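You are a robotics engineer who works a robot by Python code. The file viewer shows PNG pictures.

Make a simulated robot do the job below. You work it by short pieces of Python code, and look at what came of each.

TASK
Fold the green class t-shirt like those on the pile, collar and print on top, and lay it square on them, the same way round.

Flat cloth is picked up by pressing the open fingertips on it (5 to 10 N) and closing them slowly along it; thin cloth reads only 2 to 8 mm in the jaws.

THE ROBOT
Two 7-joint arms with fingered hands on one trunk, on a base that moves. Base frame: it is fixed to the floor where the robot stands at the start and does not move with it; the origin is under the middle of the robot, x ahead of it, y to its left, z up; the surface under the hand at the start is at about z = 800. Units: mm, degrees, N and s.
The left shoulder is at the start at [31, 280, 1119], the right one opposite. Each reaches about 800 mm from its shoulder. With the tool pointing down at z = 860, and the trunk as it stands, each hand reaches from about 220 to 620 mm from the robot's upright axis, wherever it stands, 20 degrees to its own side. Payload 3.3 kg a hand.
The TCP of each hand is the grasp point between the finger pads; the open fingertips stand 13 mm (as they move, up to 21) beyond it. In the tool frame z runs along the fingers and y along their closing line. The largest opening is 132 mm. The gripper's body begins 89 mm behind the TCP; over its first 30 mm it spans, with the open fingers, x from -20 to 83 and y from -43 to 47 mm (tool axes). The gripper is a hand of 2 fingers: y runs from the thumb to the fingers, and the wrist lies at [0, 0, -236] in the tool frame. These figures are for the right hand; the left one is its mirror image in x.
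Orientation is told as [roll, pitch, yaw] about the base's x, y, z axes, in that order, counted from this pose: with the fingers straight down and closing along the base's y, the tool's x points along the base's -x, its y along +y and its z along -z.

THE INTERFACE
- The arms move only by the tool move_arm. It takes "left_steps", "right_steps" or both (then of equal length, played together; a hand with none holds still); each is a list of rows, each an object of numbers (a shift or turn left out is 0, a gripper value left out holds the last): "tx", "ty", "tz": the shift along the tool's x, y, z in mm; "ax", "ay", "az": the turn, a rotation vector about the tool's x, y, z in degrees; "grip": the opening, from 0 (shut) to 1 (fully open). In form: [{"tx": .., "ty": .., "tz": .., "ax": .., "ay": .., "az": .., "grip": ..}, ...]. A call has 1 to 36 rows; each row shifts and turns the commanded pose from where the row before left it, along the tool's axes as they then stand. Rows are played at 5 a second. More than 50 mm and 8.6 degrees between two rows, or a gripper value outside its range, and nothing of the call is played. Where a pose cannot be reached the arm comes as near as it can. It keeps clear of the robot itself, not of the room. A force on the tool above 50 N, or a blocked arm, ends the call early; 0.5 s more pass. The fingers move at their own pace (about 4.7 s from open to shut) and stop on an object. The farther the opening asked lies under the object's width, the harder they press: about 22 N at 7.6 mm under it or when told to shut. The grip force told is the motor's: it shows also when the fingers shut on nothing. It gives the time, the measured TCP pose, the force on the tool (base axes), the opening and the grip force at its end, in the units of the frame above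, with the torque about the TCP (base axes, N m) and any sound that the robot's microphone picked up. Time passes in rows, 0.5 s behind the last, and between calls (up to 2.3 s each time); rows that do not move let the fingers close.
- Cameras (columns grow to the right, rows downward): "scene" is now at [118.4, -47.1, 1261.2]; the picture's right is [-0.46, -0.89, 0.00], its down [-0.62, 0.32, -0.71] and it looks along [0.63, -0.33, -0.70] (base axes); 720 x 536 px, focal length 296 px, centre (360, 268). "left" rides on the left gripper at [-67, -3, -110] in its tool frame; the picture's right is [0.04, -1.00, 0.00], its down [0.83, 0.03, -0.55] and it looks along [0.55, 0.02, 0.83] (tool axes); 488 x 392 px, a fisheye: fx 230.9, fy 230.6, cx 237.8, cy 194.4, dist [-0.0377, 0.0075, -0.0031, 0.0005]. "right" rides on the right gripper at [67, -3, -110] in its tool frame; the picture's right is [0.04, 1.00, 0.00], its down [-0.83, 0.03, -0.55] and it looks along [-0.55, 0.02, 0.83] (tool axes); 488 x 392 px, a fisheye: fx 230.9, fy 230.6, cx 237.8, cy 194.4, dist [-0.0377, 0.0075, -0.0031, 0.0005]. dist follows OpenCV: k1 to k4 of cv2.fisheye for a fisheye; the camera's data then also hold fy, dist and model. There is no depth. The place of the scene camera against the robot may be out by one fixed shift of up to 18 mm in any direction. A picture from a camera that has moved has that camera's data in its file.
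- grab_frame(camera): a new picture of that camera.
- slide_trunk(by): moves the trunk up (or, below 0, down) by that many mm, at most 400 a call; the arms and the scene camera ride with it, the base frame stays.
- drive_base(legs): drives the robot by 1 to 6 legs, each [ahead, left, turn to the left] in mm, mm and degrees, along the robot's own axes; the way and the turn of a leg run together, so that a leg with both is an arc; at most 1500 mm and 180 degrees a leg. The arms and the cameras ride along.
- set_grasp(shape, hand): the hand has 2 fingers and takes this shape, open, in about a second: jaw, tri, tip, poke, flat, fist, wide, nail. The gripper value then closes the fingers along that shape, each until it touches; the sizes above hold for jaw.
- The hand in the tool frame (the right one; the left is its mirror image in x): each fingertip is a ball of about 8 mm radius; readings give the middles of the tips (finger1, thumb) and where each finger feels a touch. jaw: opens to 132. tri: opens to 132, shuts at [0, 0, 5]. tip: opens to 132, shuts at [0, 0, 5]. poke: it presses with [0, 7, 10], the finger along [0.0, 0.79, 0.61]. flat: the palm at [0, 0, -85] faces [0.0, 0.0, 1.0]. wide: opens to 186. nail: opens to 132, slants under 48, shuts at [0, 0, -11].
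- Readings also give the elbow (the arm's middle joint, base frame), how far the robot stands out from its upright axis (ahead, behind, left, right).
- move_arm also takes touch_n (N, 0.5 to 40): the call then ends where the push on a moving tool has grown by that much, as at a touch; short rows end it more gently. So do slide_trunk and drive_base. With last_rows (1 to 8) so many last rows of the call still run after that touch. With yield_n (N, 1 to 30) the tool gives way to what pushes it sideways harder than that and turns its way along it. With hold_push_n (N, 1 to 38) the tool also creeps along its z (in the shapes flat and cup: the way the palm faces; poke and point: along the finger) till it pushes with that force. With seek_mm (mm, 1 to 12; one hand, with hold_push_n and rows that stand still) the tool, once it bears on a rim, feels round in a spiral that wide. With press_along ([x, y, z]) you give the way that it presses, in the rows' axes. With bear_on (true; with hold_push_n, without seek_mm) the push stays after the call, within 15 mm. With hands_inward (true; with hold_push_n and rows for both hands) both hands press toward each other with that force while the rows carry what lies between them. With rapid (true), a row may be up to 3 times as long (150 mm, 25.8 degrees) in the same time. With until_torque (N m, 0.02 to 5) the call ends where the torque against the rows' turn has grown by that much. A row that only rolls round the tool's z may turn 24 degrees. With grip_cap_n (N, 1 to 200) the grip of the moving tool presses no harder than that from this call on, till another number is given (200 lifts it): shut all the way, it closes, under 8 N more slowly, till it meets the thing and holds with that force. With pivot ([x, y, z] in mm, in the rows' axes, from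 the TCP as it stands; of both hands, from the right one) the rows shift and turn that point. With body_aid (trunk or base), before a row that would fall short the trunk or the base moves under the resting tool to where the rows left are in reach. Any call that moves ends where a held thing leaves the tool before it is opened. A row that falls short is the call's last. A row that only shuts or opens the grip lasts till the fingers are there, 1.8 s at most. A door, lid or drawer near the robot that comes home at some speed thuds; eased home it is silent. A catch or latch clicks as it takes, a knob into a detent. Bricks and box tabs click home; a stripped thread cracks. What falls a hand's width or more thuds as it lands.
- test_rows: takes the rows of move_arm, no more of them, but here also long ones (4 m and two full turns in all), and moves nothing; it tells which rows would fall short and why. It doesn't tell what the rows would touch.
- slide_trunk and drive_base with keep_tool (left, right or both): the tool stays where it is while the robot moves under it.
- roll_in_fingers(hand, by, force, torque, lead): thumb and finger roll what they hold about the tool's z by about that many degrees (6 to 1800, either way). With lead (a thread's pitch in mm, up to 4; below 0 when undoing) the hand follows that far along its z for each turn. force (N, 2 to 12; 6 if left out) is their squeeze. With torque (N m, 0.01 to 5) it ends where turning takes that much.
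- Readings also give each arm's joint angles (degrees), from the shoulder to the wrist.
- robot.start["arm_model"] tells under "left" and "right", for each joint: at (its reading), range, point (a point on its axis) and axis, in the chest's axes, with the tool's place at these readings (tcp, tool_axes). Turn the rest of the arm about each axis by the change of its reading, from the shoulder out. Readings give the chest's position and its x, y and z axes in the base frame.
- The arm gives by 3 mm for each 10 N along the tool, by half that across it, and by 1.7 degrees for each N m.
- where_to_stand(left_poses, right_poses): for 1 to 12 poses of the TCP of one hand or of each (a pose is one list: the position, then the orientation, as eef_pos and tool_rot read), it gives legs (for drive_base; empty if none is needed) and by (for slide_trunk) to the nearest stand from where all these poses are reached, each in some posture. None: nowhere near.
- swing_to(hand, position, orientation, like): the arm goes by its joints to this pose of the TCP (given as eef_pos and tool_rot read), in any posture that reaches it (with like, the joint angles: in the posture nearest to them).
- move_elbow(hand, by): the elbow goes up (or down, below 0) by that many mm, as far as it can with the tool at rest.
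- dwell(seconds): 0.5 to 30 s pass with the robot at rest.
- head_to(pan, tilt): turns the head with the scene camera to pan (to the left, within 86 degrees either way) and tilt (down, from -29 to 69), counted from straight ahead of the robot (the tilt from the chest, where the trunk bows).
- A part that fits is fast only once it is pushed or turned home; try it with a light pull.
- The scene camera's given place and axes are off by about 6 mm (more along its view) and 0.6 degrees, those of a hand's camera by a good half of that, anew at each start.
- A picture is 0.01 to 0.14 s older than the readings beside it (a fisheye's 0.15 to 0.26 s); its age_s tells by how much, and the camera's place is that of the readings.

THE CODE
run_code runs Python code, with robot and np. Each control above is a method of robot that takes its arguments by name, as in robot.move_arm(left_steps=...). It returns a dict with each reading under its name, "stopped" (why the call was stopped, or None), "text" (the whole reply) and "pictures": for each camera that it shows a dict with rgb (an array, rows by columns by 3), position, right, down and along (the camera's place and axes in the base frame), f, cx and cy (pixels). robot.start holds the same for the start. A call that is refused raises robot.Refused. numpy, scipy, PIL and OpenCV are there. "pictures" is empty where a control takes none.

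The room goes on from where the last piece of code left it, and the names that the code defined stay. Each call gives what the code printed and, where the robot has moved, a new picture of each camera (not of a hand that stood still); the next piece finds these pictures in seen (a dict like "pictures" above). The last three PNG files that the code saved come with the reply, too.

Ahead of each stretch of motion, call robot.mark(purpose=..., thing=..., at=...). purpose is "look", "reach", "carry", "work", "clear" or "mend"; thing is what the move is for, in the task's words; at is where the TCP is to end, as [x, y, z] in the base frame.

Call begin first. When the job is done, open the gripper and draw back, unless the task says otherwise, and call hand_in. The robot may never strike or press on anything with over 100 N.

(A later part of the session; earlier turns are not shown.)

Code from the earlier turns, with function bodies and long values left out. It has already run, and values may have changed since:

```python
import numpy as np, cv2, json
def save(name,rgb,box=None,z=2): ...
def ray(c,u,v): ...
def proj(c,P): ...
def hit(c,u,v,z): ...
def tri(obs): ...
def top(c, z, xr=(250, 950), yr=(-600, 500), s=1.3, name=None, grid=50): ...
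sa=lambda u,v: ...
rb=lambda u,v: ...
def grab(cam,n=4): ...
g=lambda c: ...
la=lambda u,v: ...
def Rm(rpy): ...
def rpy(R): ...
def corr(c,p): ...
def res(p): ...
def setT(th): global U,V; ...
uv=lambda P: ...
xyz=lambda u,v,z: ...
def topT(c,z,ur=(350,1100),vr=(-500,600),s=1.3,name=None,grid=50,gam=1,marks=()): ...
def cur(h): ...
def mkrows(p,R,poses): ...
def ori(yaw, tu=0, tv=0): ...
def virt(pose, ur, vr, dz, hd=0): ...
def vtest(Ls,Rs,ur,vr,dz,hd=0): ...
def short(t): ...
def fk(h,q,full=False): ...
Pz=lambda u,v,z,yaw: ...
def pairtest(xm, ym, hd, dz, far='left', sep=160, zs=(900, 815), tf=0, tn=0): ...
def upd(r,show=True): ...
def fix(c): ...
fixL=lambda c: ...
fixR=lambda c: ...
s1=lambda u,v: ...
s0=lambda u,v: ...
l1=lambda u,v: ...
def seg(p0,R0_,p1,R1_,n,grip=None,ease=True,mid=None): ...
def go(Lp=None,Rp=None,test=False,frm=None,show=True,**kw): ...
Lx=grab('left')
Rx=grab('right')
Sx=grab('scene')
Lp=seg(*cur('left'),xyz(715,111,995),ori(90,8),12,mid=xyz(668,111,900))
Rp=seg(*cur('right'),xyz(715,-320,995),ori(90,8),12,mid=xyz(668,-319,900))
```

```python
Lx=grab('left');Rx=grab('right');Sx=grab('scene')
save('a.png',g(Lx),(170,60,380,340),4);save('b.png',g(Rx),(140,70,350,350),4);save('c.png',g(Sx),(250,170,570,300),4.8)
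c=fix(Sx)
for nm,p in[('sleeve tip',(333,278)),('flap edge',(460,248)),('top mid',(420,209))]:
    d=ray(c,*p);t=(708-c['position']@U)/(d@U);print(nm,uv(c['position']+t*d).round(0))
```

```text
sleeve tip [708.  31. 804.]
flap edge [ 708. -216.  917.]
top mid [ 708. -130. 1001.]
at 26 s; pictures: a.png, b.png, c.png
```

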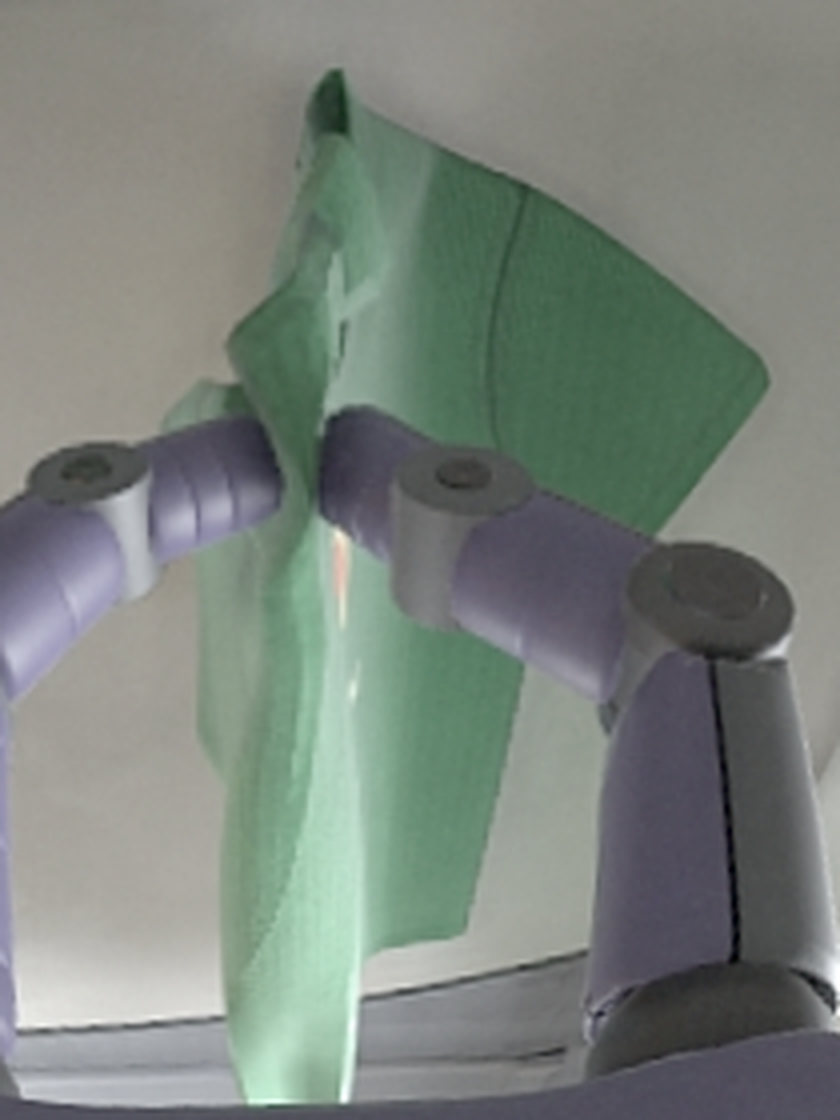

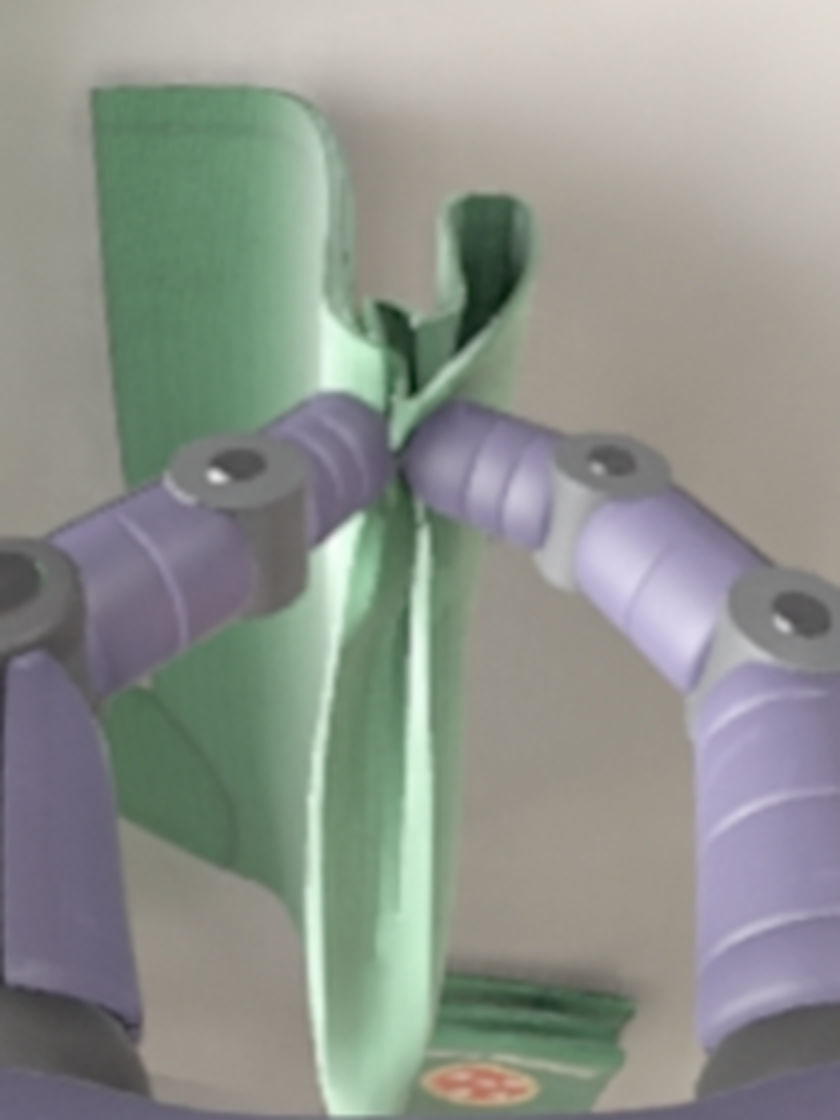

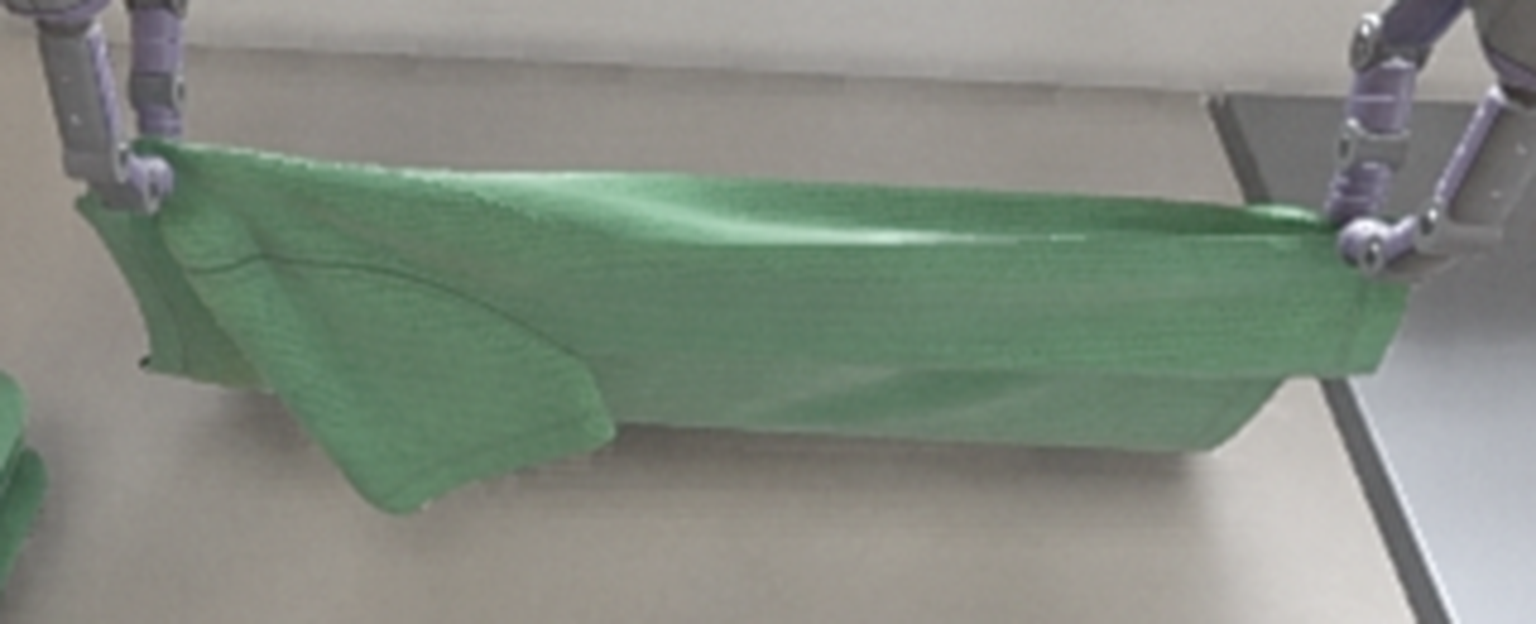

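```python
from scipy.interpolate import PchipInterpolator
def curve(pts,n):
    pts=np.array(pts,float);d=np.r_[0,np.cumsum(np.linalg.norm(np.diff(pts[:,:3],axis=0),axis=1))]
    f=PchipInterpolator(d/d[-1],pts);t=np.arange(1,n+1)/n;t=0.6*t+0.4*(3*t*t-2*t**3);return f(t)
W=[(715,0,992,8),(702,0,966,8),(660,0,920,10),(615,0,880,13),(575,0,852,16),(543,0,833,18),(518,0,824,18)]
C=curve(W,20)
Lp=[(xyz(u,111.5,z),ori(90,t),None) for u,_,z,t in C];Rp=[(xyz(u,-321,z),ori(90,t),None) for u,_,z,t in C]
if 'every row' in go(Lp,Rp,test=True):
    robot.mark(purpose='work',thing='green class t-shirt',at=xyz(518,111,824).round().tolist())
    r=go(Lp,Rp)
```

```text
every row is in reach
stopped: None clock 30.5
left uvz [516.8 111.7 823.1] rot [-18.1, 0.1, 75.8] F [-0.  -0.7 -0.7] w 11.5 gf 22.2 tips [[-0.3, 6.5, 1.6], [0.1, -10.3, 2.2]] q [101.0, 20.9, -120.0, 129.8, -68.5, -27.4, 15.7]
right uvz [ 517.2 -320.8  824.6] rot [-17.7, 0.1, 76.0] F [ 0.3  0.2 -0.1] w 10.1 gf 21.8 tips [[0.8, 7.2, 2.3], [0.1, -10.6, 3.0]] q [103.3, 30.8, -123.9, 132.5, -64.6, -28.4, 6.8]
robot uv [174.  -81.6] hd 0.1 chest [160.5, -125.1, 1179.0]
  > left joints allow a turn about the tool's z of: [190.0, -160.0]
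  > right joints allow a turn about the tool's z of: [160.0, -180.0]
at 31 s; pictures: scene, right, left
```

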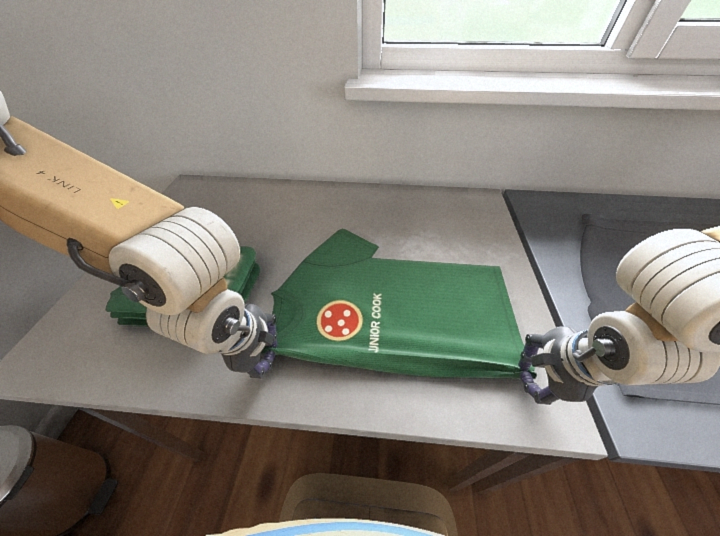

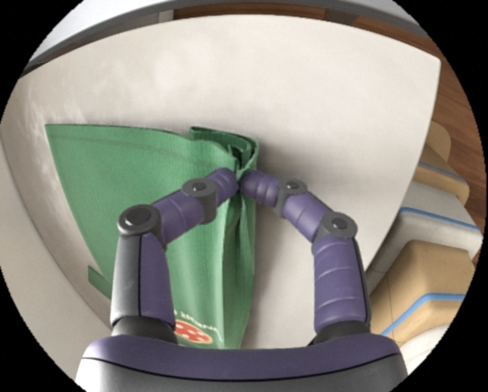

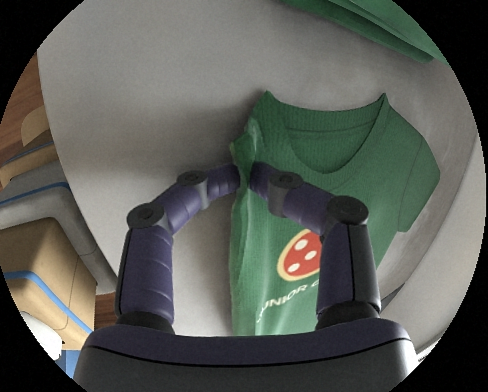

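```python
Lx=grab('left');Rx=grab('right');Sx=grab('scene')
topT(fix(Sx),806,(430,950),(-420,250),2.2,name='a.png',gam=.75);save('b.png',g(Rx),(130,100,330,350),4.5);save('c.png',g(Lx),(170,70,400,340),4)
```

```text
at 31 s; pictures: a.png, b.png, c.png
```

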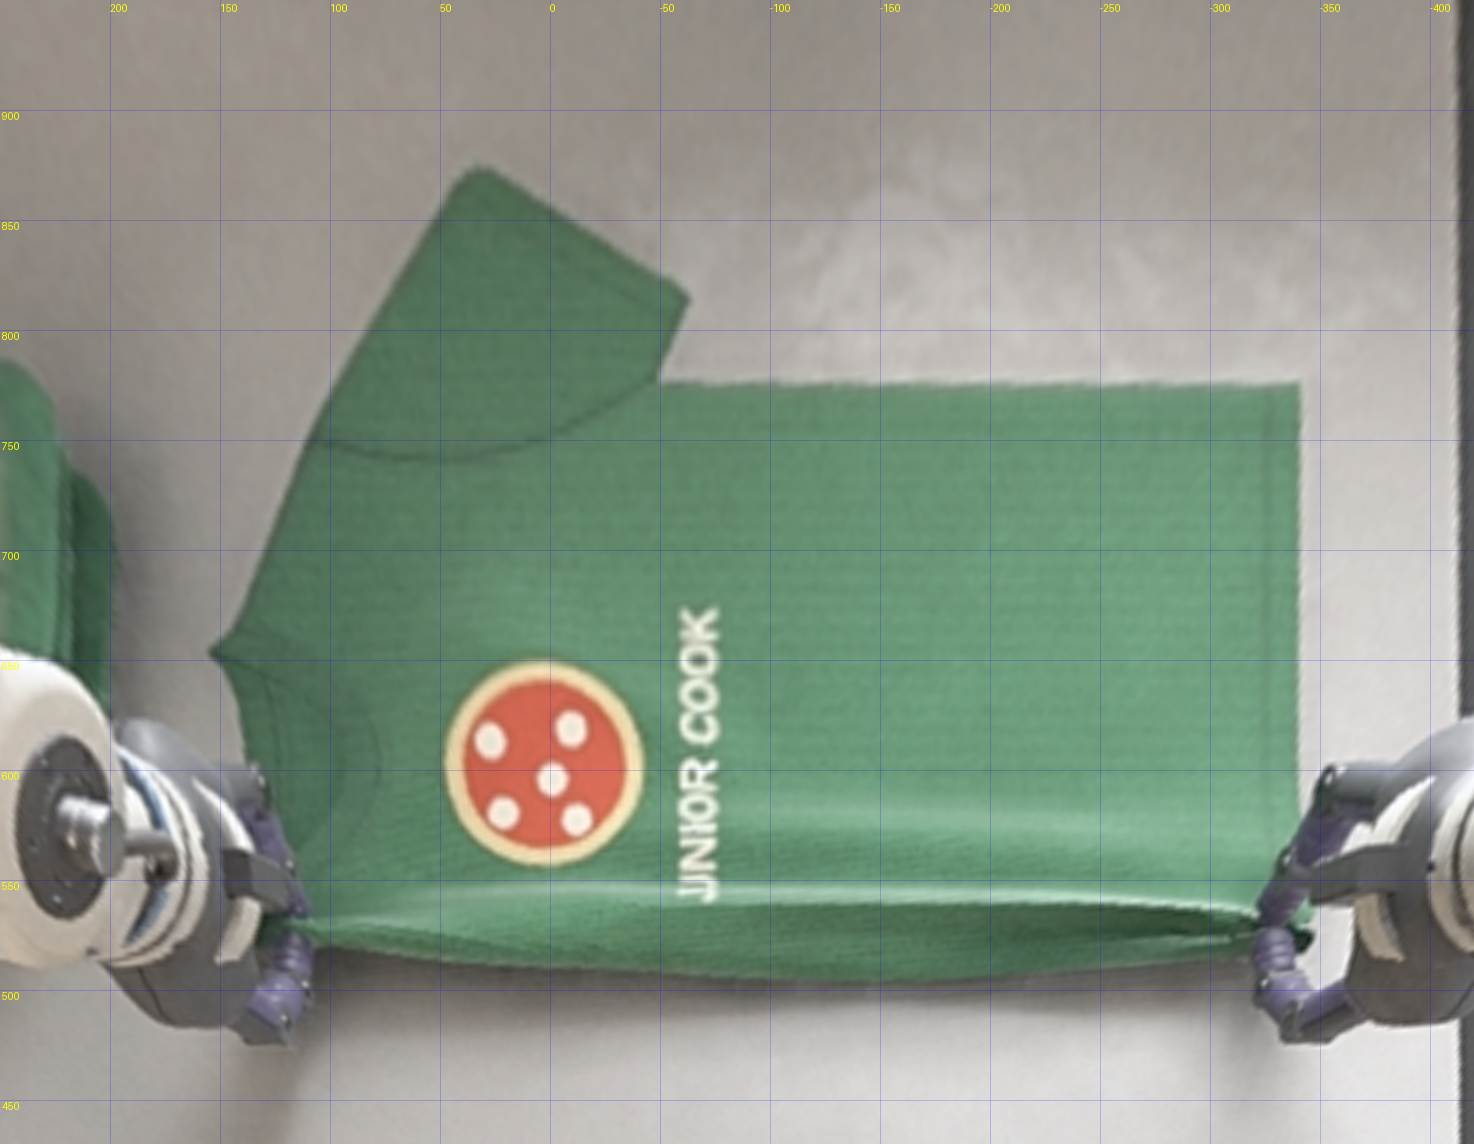

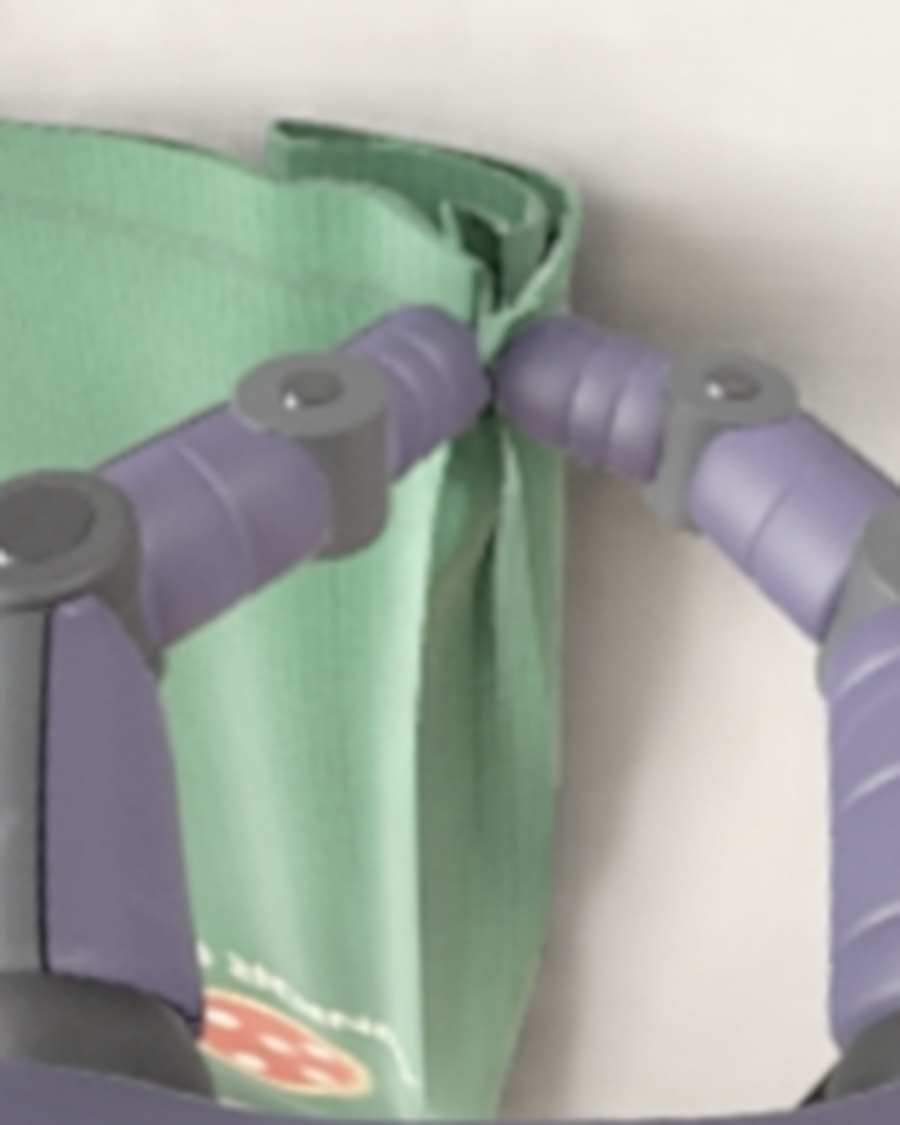

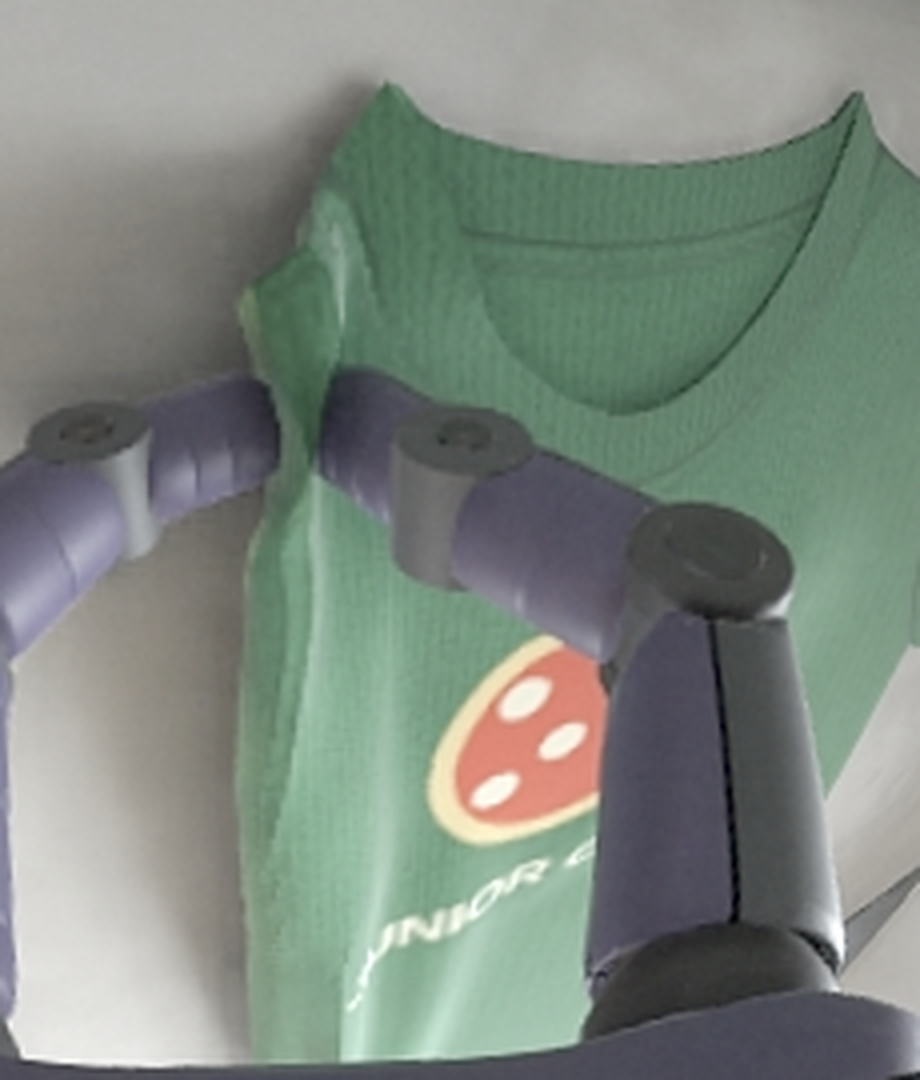

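```python
W=[(515,823,17,18),(511,822,16,24),(507,822,15,30),(503,822,14,36),(499,822,13,42),(495,823,12,46),(491,827,10,46),(488,838,8,46),(490,856,5,46),(500,875,2,46),(515,888,0,46)]
Lp=[(xyz(u,111.5,z),ori(90,t),w/132) for u,z,t,w in W];Rp=[(xyz(u,-321,z),ori(90,t),w/132) for u,z,t,w in W]
if 'every row' in go(Lp,Rp,test=True):
    robot.mark(purpose='clear',thing='green class t-shirt',at=xyz(515,111,888).round().tolist())
    r=go(Lp,Rp)
    Lx=grab('left');Rx=grab('right');Sx=grab('scene')
    topT(fix(Sx),806,(430,950),(-420,250),2.2,name='a.png',gam=.75);save('b.png',g(Rx),(100,80,350,350),4);save('c.png',g(Lx),(150,50,420,340),4)
```

```text
every row is in reach
stopped: None clock 33.8
left uvz [516.8 111.  888. ] rot [0.1, 0.2, 75.9] F [0.2 0.  0. ] w 46.1 gf 0.0 tips [[-0.1, 31.8, 4.9], [-0.3, -31.7, 5.2]] q [111.6, 25.1, -113.1, 117.7, -68.9, 9.2, 0.6]
right uvz [ 515.3 -320.6  889.1] rot [-0.1, -0.1, 76.0] F [-0.  -0.3 -0.2] w 45.5 gf 0.0 tips [[0.0, 30.9, 5.3], [-0.2, -31.5, 5.4]] q [115.1, 32.7, -118.3, 121.0, -67.0, 8.9, -4.7]
robot uv [174.  -81.6] hd 0.1 chest [160.8, -125.1, 1178.2]
  > left joints allow a turn about the tool's z of: [180.0, -170.0]
  > right joints allow a turn about the tool's z of: [180.0, -170.0]
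at 34 s; pictures: scene, right, left, a.png, b.png, c.png
```

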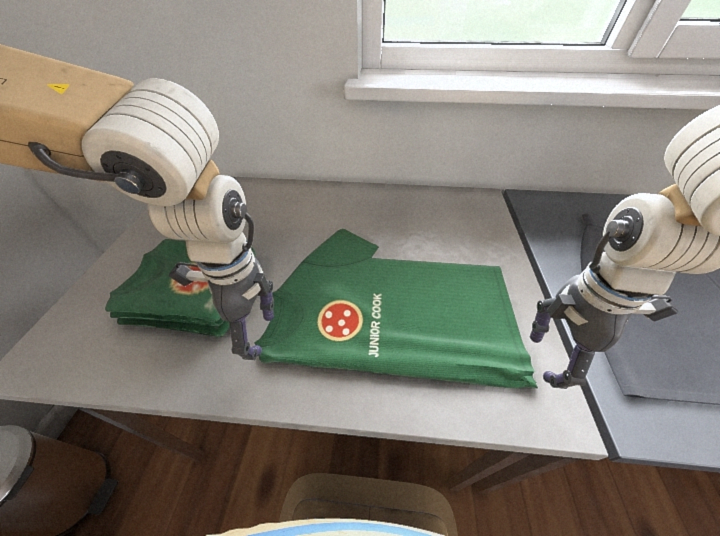

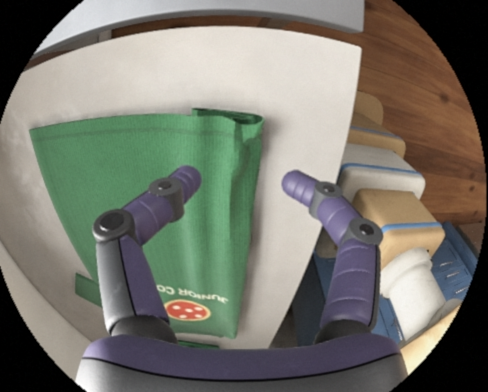

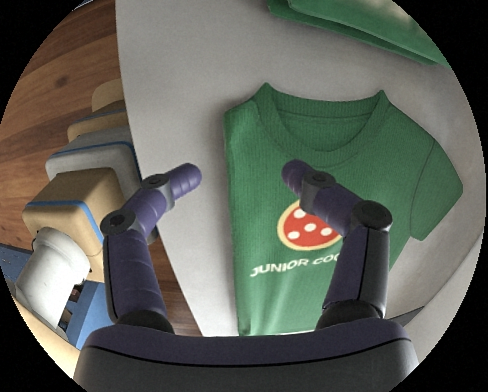

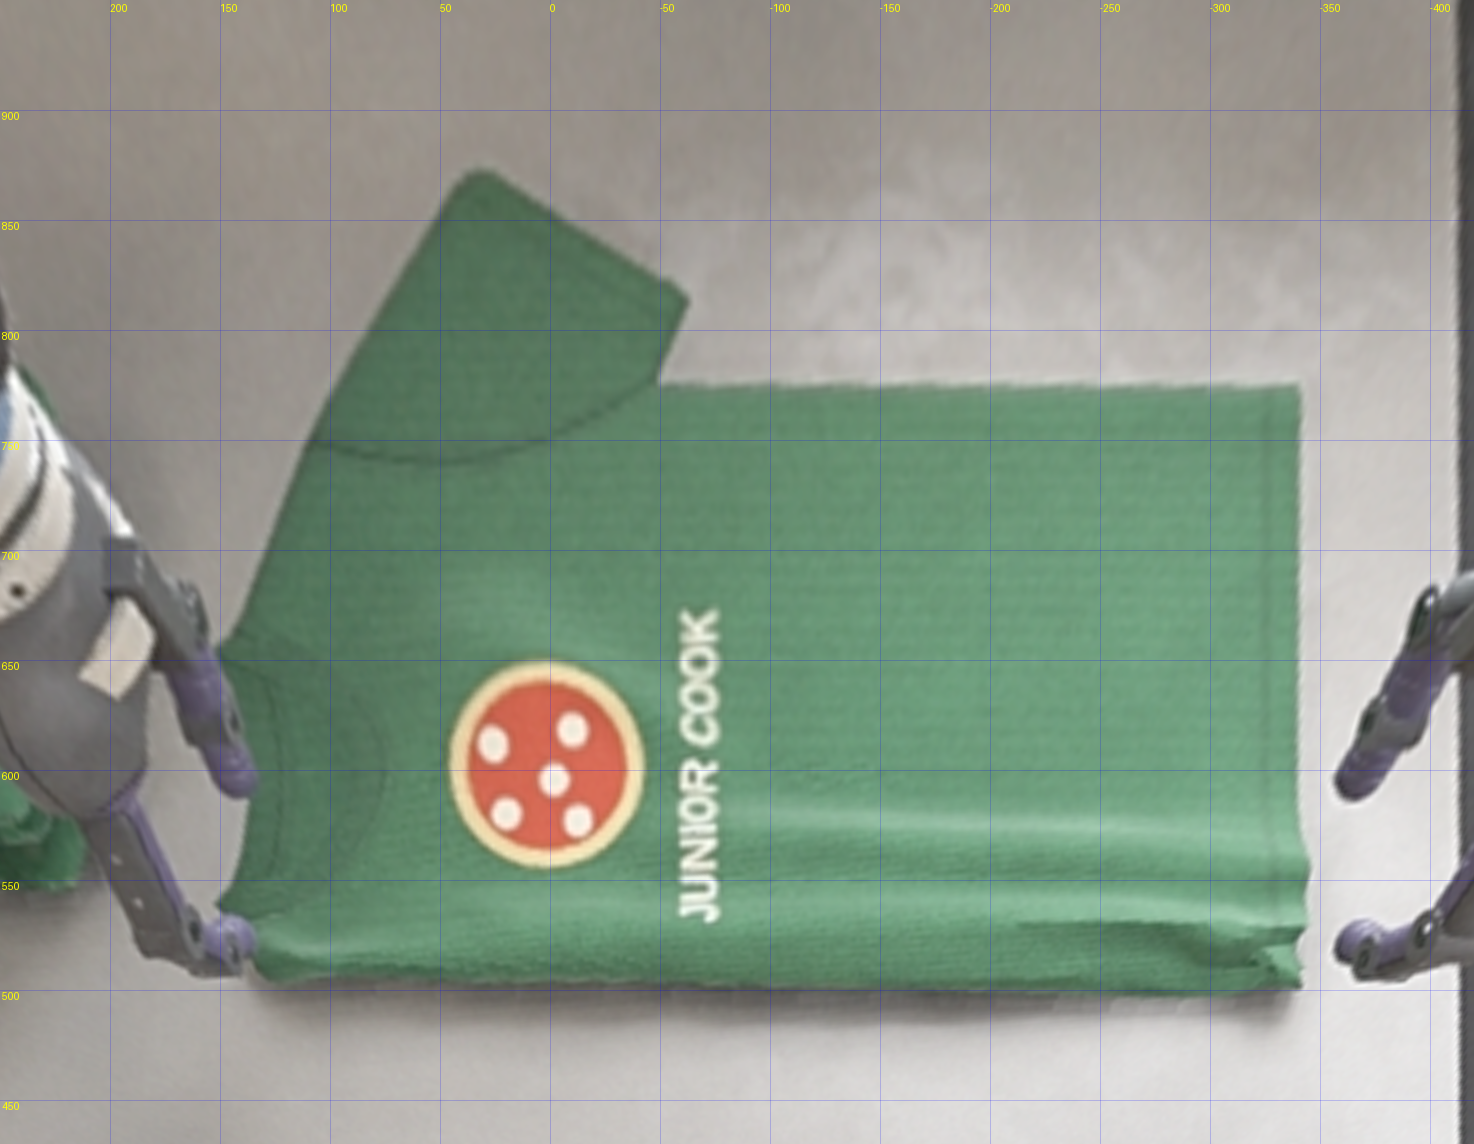

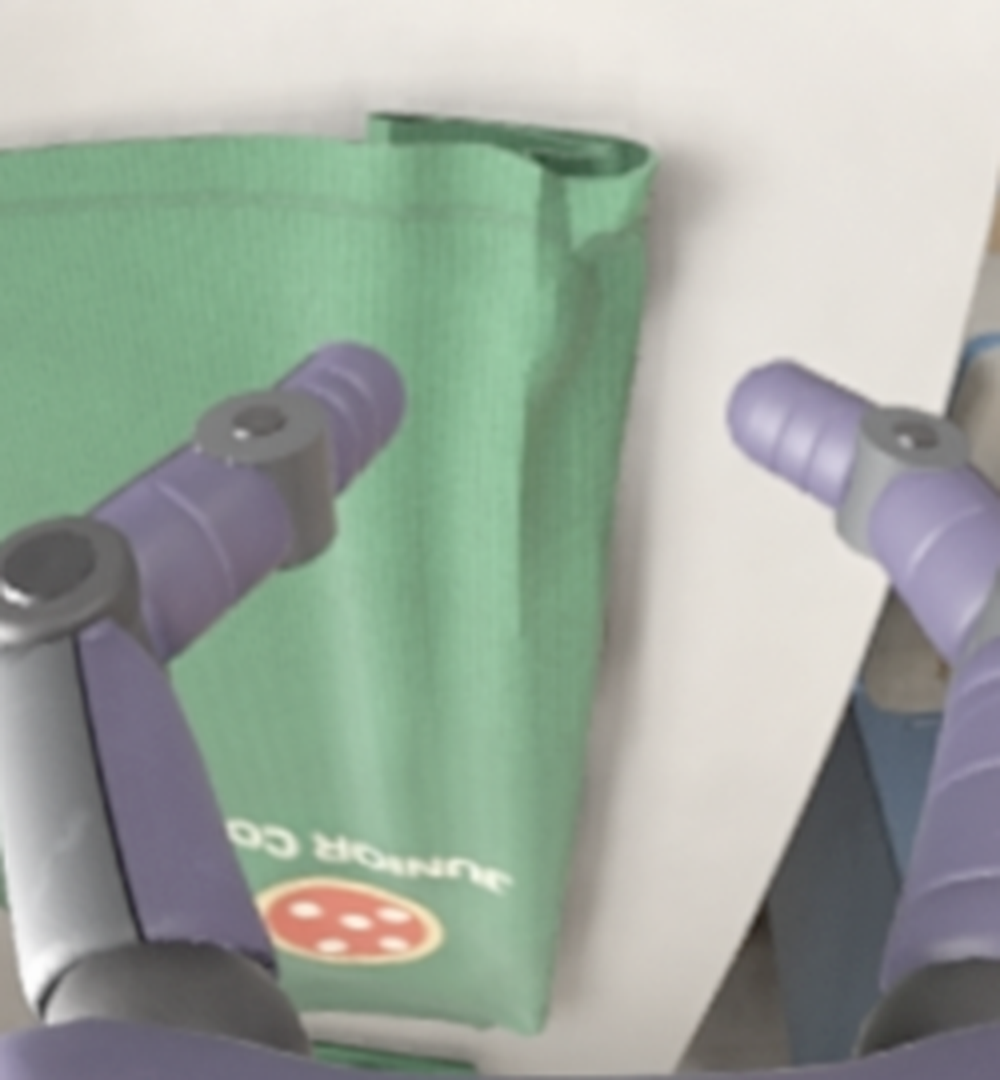

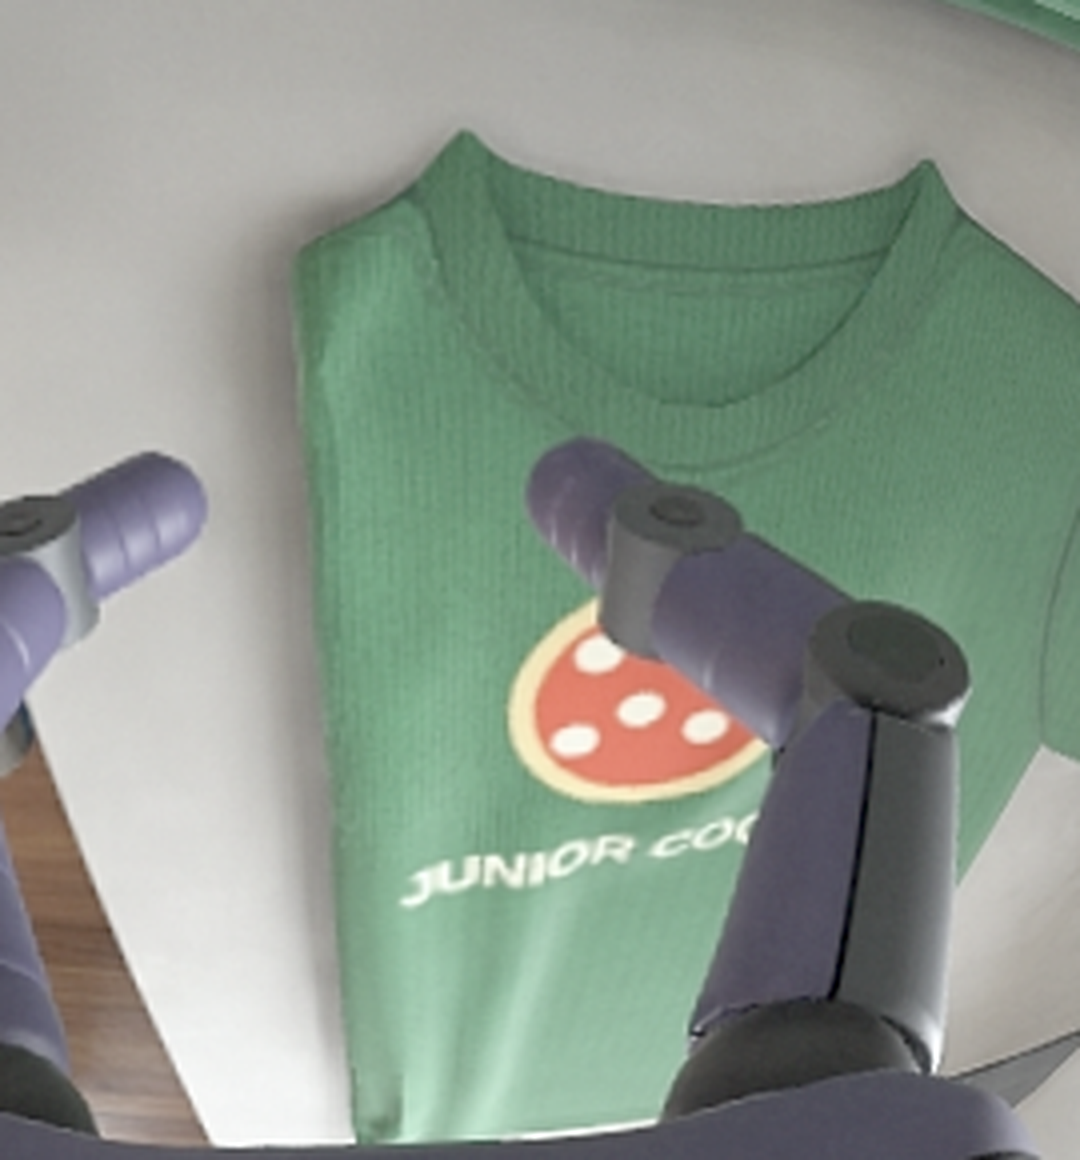

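```python
robot.mark(purpose='reach',thing='green class t-shirt',at=xyz(692,106,815).round().tolist())
r=upd(robot.drive_base(legs=[[65,0,0]]),False)
Lp=seg(*cur('left'),xyz(692,106,840),ori(90),7,mid=xyz(680,106,885));Rp=seg(*cur('right'),xyz(692,-321,840),ori(90),7,mid=xyz(680,-321,885))
if 'every row' in go(Lp,Rp,test=True):
    r=go(Lp,Rp)
    L2=fixL(grab('left'));R2=fixR(grab('right'));Sx=grab('scene')
    topT(L2,806,(470,800),(0,220),3.2,name='a.png',gam=.7,grid=25,marks=[(692-31,106),(692+31,106)])
    topT(R2,805,(470,800),(-400,-200),3.2,name='b.png',gam=.7,grid=25,marks=[(692-31,-321),(692+31,-321)])
    topT(fix(Sx),806,(430,950),(-420,250),2.2,name='c.png',gam=.75)
```

```text
every row is in reach
stopped: None clock 37.8
left uvz [691.4 106.5 840.8] rot [0.0, 0.2, 75.8] F [ 0.   0.  -0.1] w 46.1 gf 0.0 tips [[-0.1, 31.8, 4.9], [-0.3, -31.7, 5.2]] q [103.1, 14.4, -119.8, 80.6, -64.7, 15.0, -23.5]
right uvz [ 691.6 -321.   840.2] rot [0.0, -0.1, 75.8] F [-0.2 -0.1  0.2] w 45.5 gf 0.0 tips [[0.0, 30.9, 5.3], [-0.2, -31.5, 5.4]] q [104.9, 21.0, -123.3, 83.5, -62.7, 15.1, -27.4]
robot uv [241.5 -84. ] hd -0.4 chest [225.3, -141.3, 1178.2]
  > left joints allow a turn about the tool's z of: [160.0, -200.0]
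  > right joints allow a turn about the tool's z of: [210.0, -150.0]
at 38 s; pictures: scene, right, left, a.png, b.png, c.png
```

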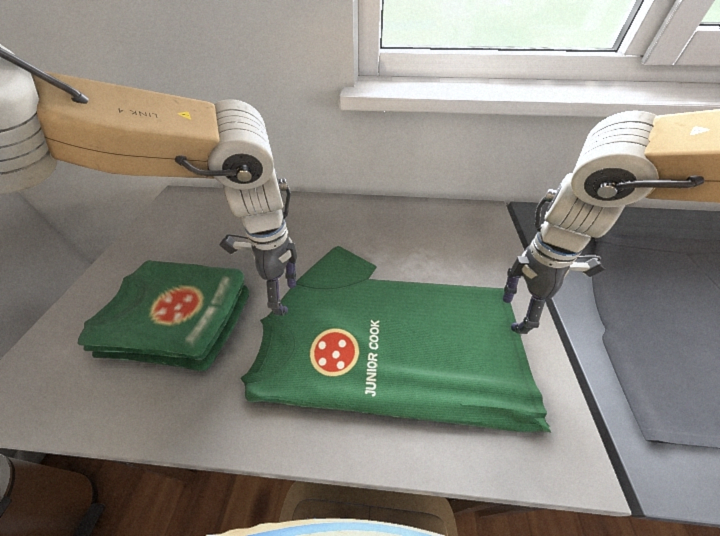

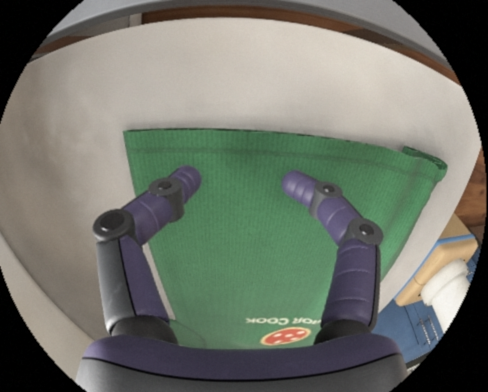

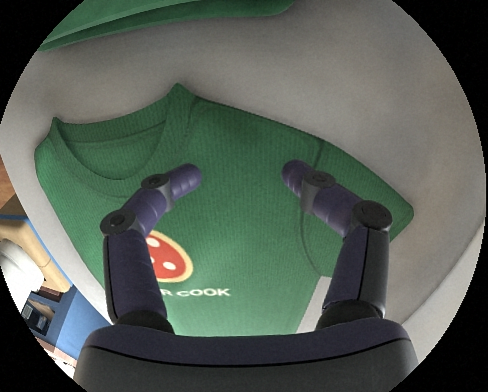

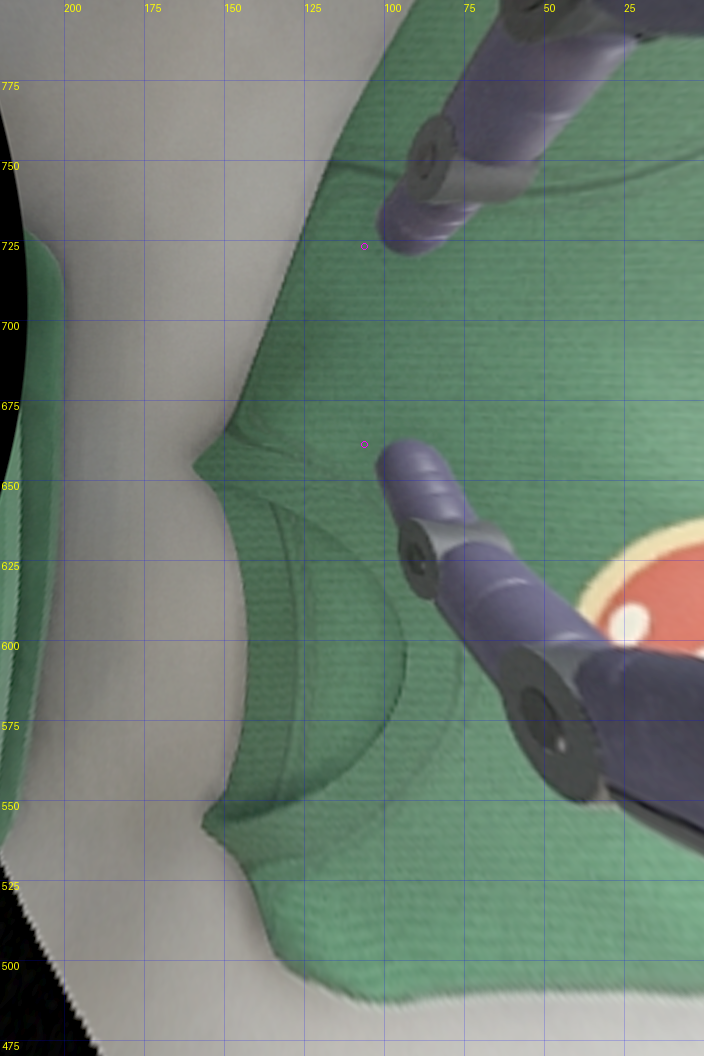

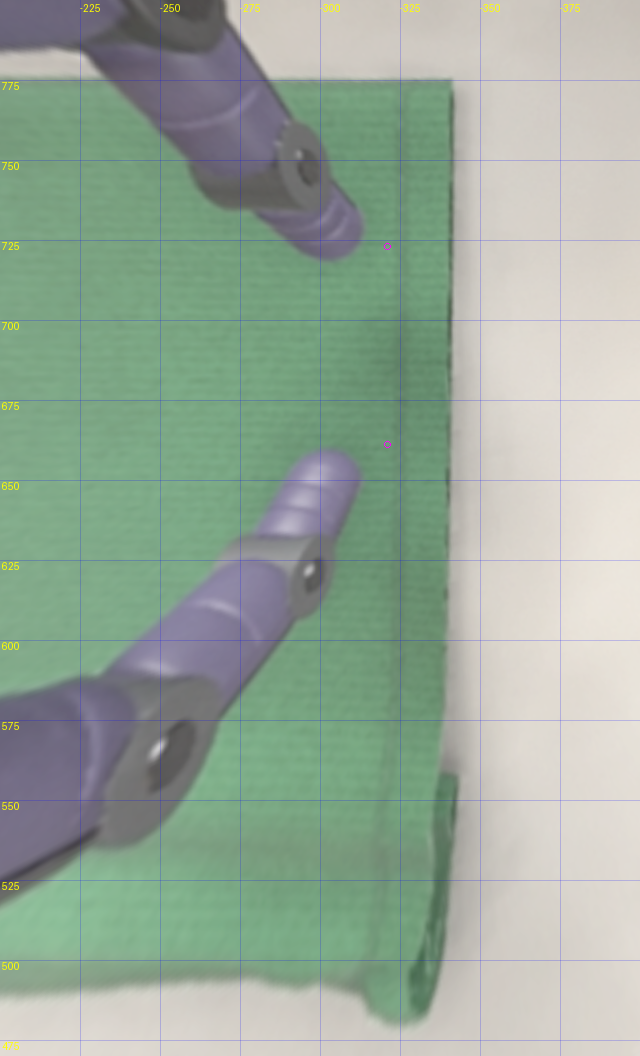

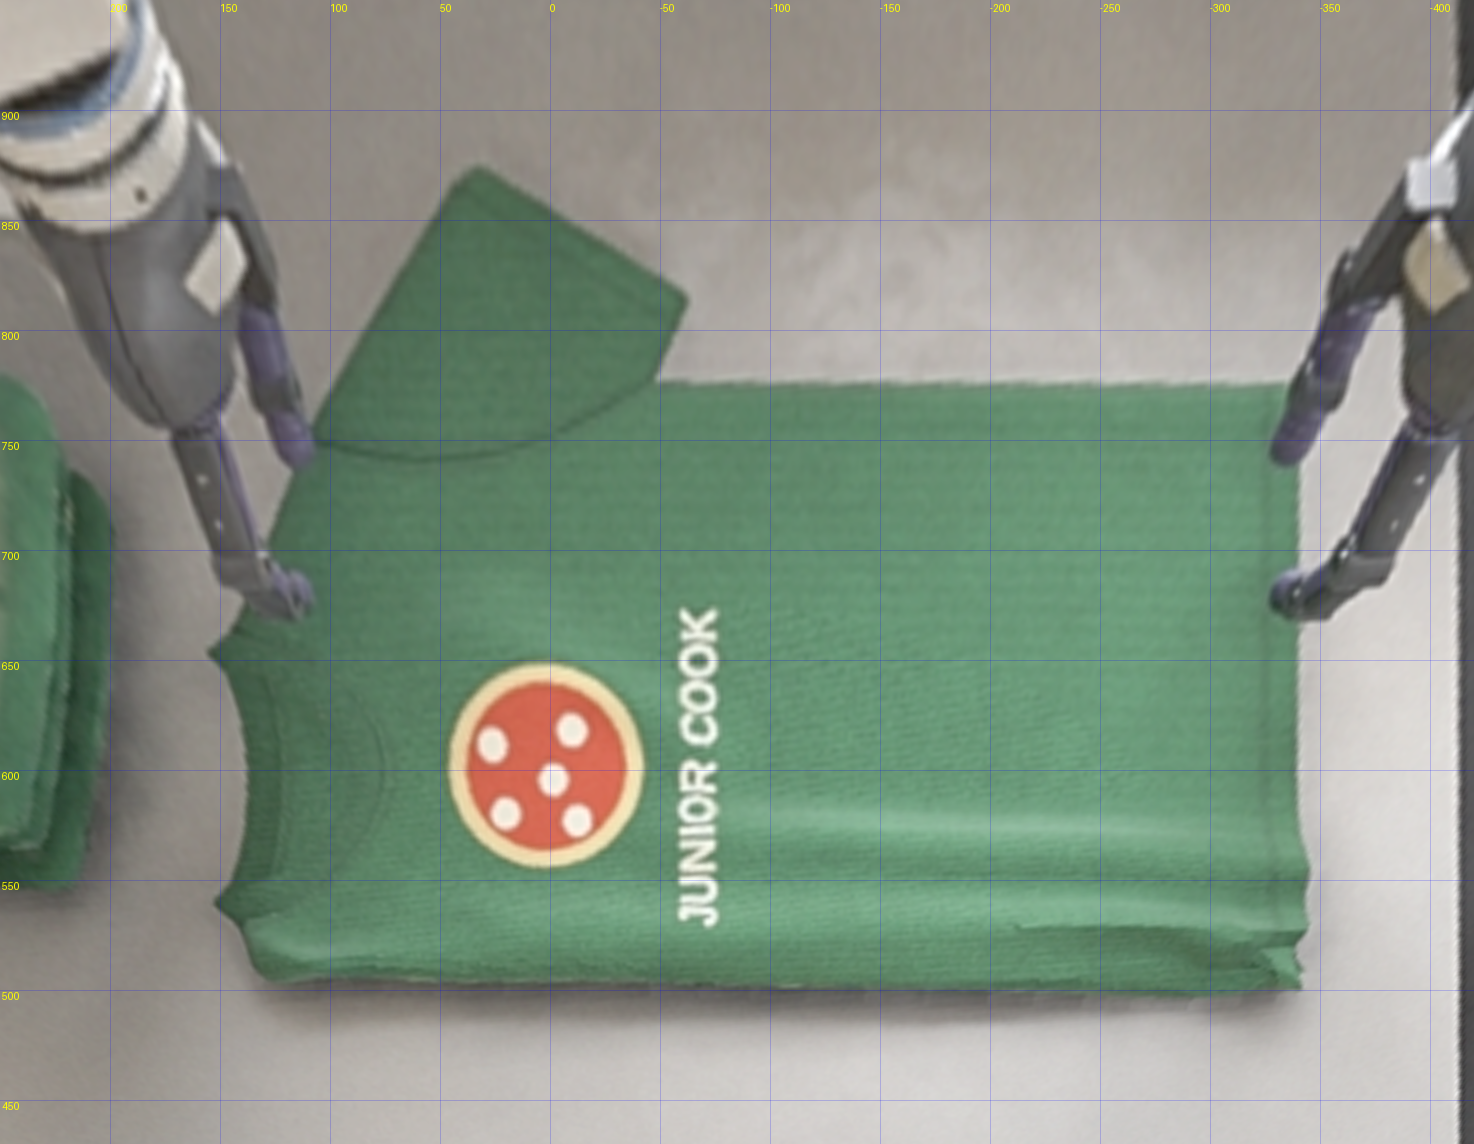

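```python
r=go(seg(*cur('left'),xyz(693,106,822),ori(90),3),seg(*cur('right'),xyz(693,-321,822),ori(90),3),show=False)
r=upd(robot.move_arm(left_steps=[{}]*6,right_steps=[{}]*6,hold_push_n=7))
robot.mark(purpose='work',thing='green class t-shirt',at=xyz(693,106,814).round().tolist())
if min(r['left_contact_force'][2],r['right_contact_force'][2])>4.5:
    rows=[{'grip':w/132} for w in(42,38,34,30,26,22,18,14,0)]+[{'grip':0}]*2
    r=upd(robot.move_arm(left_steps=rows,right_steps=rows,hold_push_n=7))
Lx=grab('left');Rx=grab('right');Sx=grab('scene')
save('a.png',g(Lx),(140,70,340,250),5);save('b.png',g(Rx),(140,110,350,260),5);topT(fix(Sx),806,(430,950),(-420,250),2.2,name='c.png',gam=.75)
```

```text
stopped: None clock 40.3
left uvz [693.1 105.9 815.3] rot [0.2, -0.3, 76.2] F [-0.8 -0.7  6.6] w 47.0 gf 0.0 tips [[-0.1, 31.8, 4.9], [-0.7, -30.9, 3.9]] q [99.6, 12.7, -121.1, 76.8, -63.1, 13.8, -24.3]
right uvz [ 693.4 -320.8  815. ] rot [0.0, -0.2, 76.4] F [-0.2  0.   6.8] w 46.4 gf 0.1 tips [[0.0, 30.9, 5.3], [-0.2, -31.5, 5.4]] q [101.3, 19.8, -124.3, 80.2, -60.5, 13.8, -29.2]
robot uv [241.4 -84. ] hd -0.4 chest [224.0, -141.0, 1178.3]
  > left_mean force: [0.07, 0.31, 3.1]
  > right_mean force: [-0.15, -0.23, 3.17]
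  > left joints allow a turn about the tool's z of: [160.0, -210.0]
  > right joints allow a turn about the tool's z of: [210.0, -150.0]
stopped: None clock 46.0
left uvz [693.6 105.6 814. ] rot [-0.2, -0.3, 76.3] F [0.5 0.3 6.5] w 9.5 gf 21.8 tips [[1.0, 7.1, 3.2], [0.5, -9.4, 2.9]] q [99.4, 12.8, -121.0, 77.0, -63.0, 13.2, -24.2]
right uvz [ 693.4 -321.   813.4] rot [0.0, -0.2, 76.3] F [ 0.8 -0.1  6.4] w 9.5 gf 22.0 tips [[-0.3, 7.1, 3.5], [-0.3, -9.7, 3.8]] q [101.1, 20.0, -124.2, 80.3, -60.4, 13.5, -29.2]
robot uv [241.4 -84. ] hd -0.4 chest [224.2, -140.9, 1178.2]
  > left_mean force: [0.3, -0.19, 6.8]
  > right_mean force: [0.24, -0.01, 6.65]
  > left joints allow a turn about the tool's z of: [160.0, -210.0]
  > right joints allow a turn about the tool's z of: [210.0, -150.0]
at 46 s; pictures: scene, right, left, a.png, b.png, c.png
```

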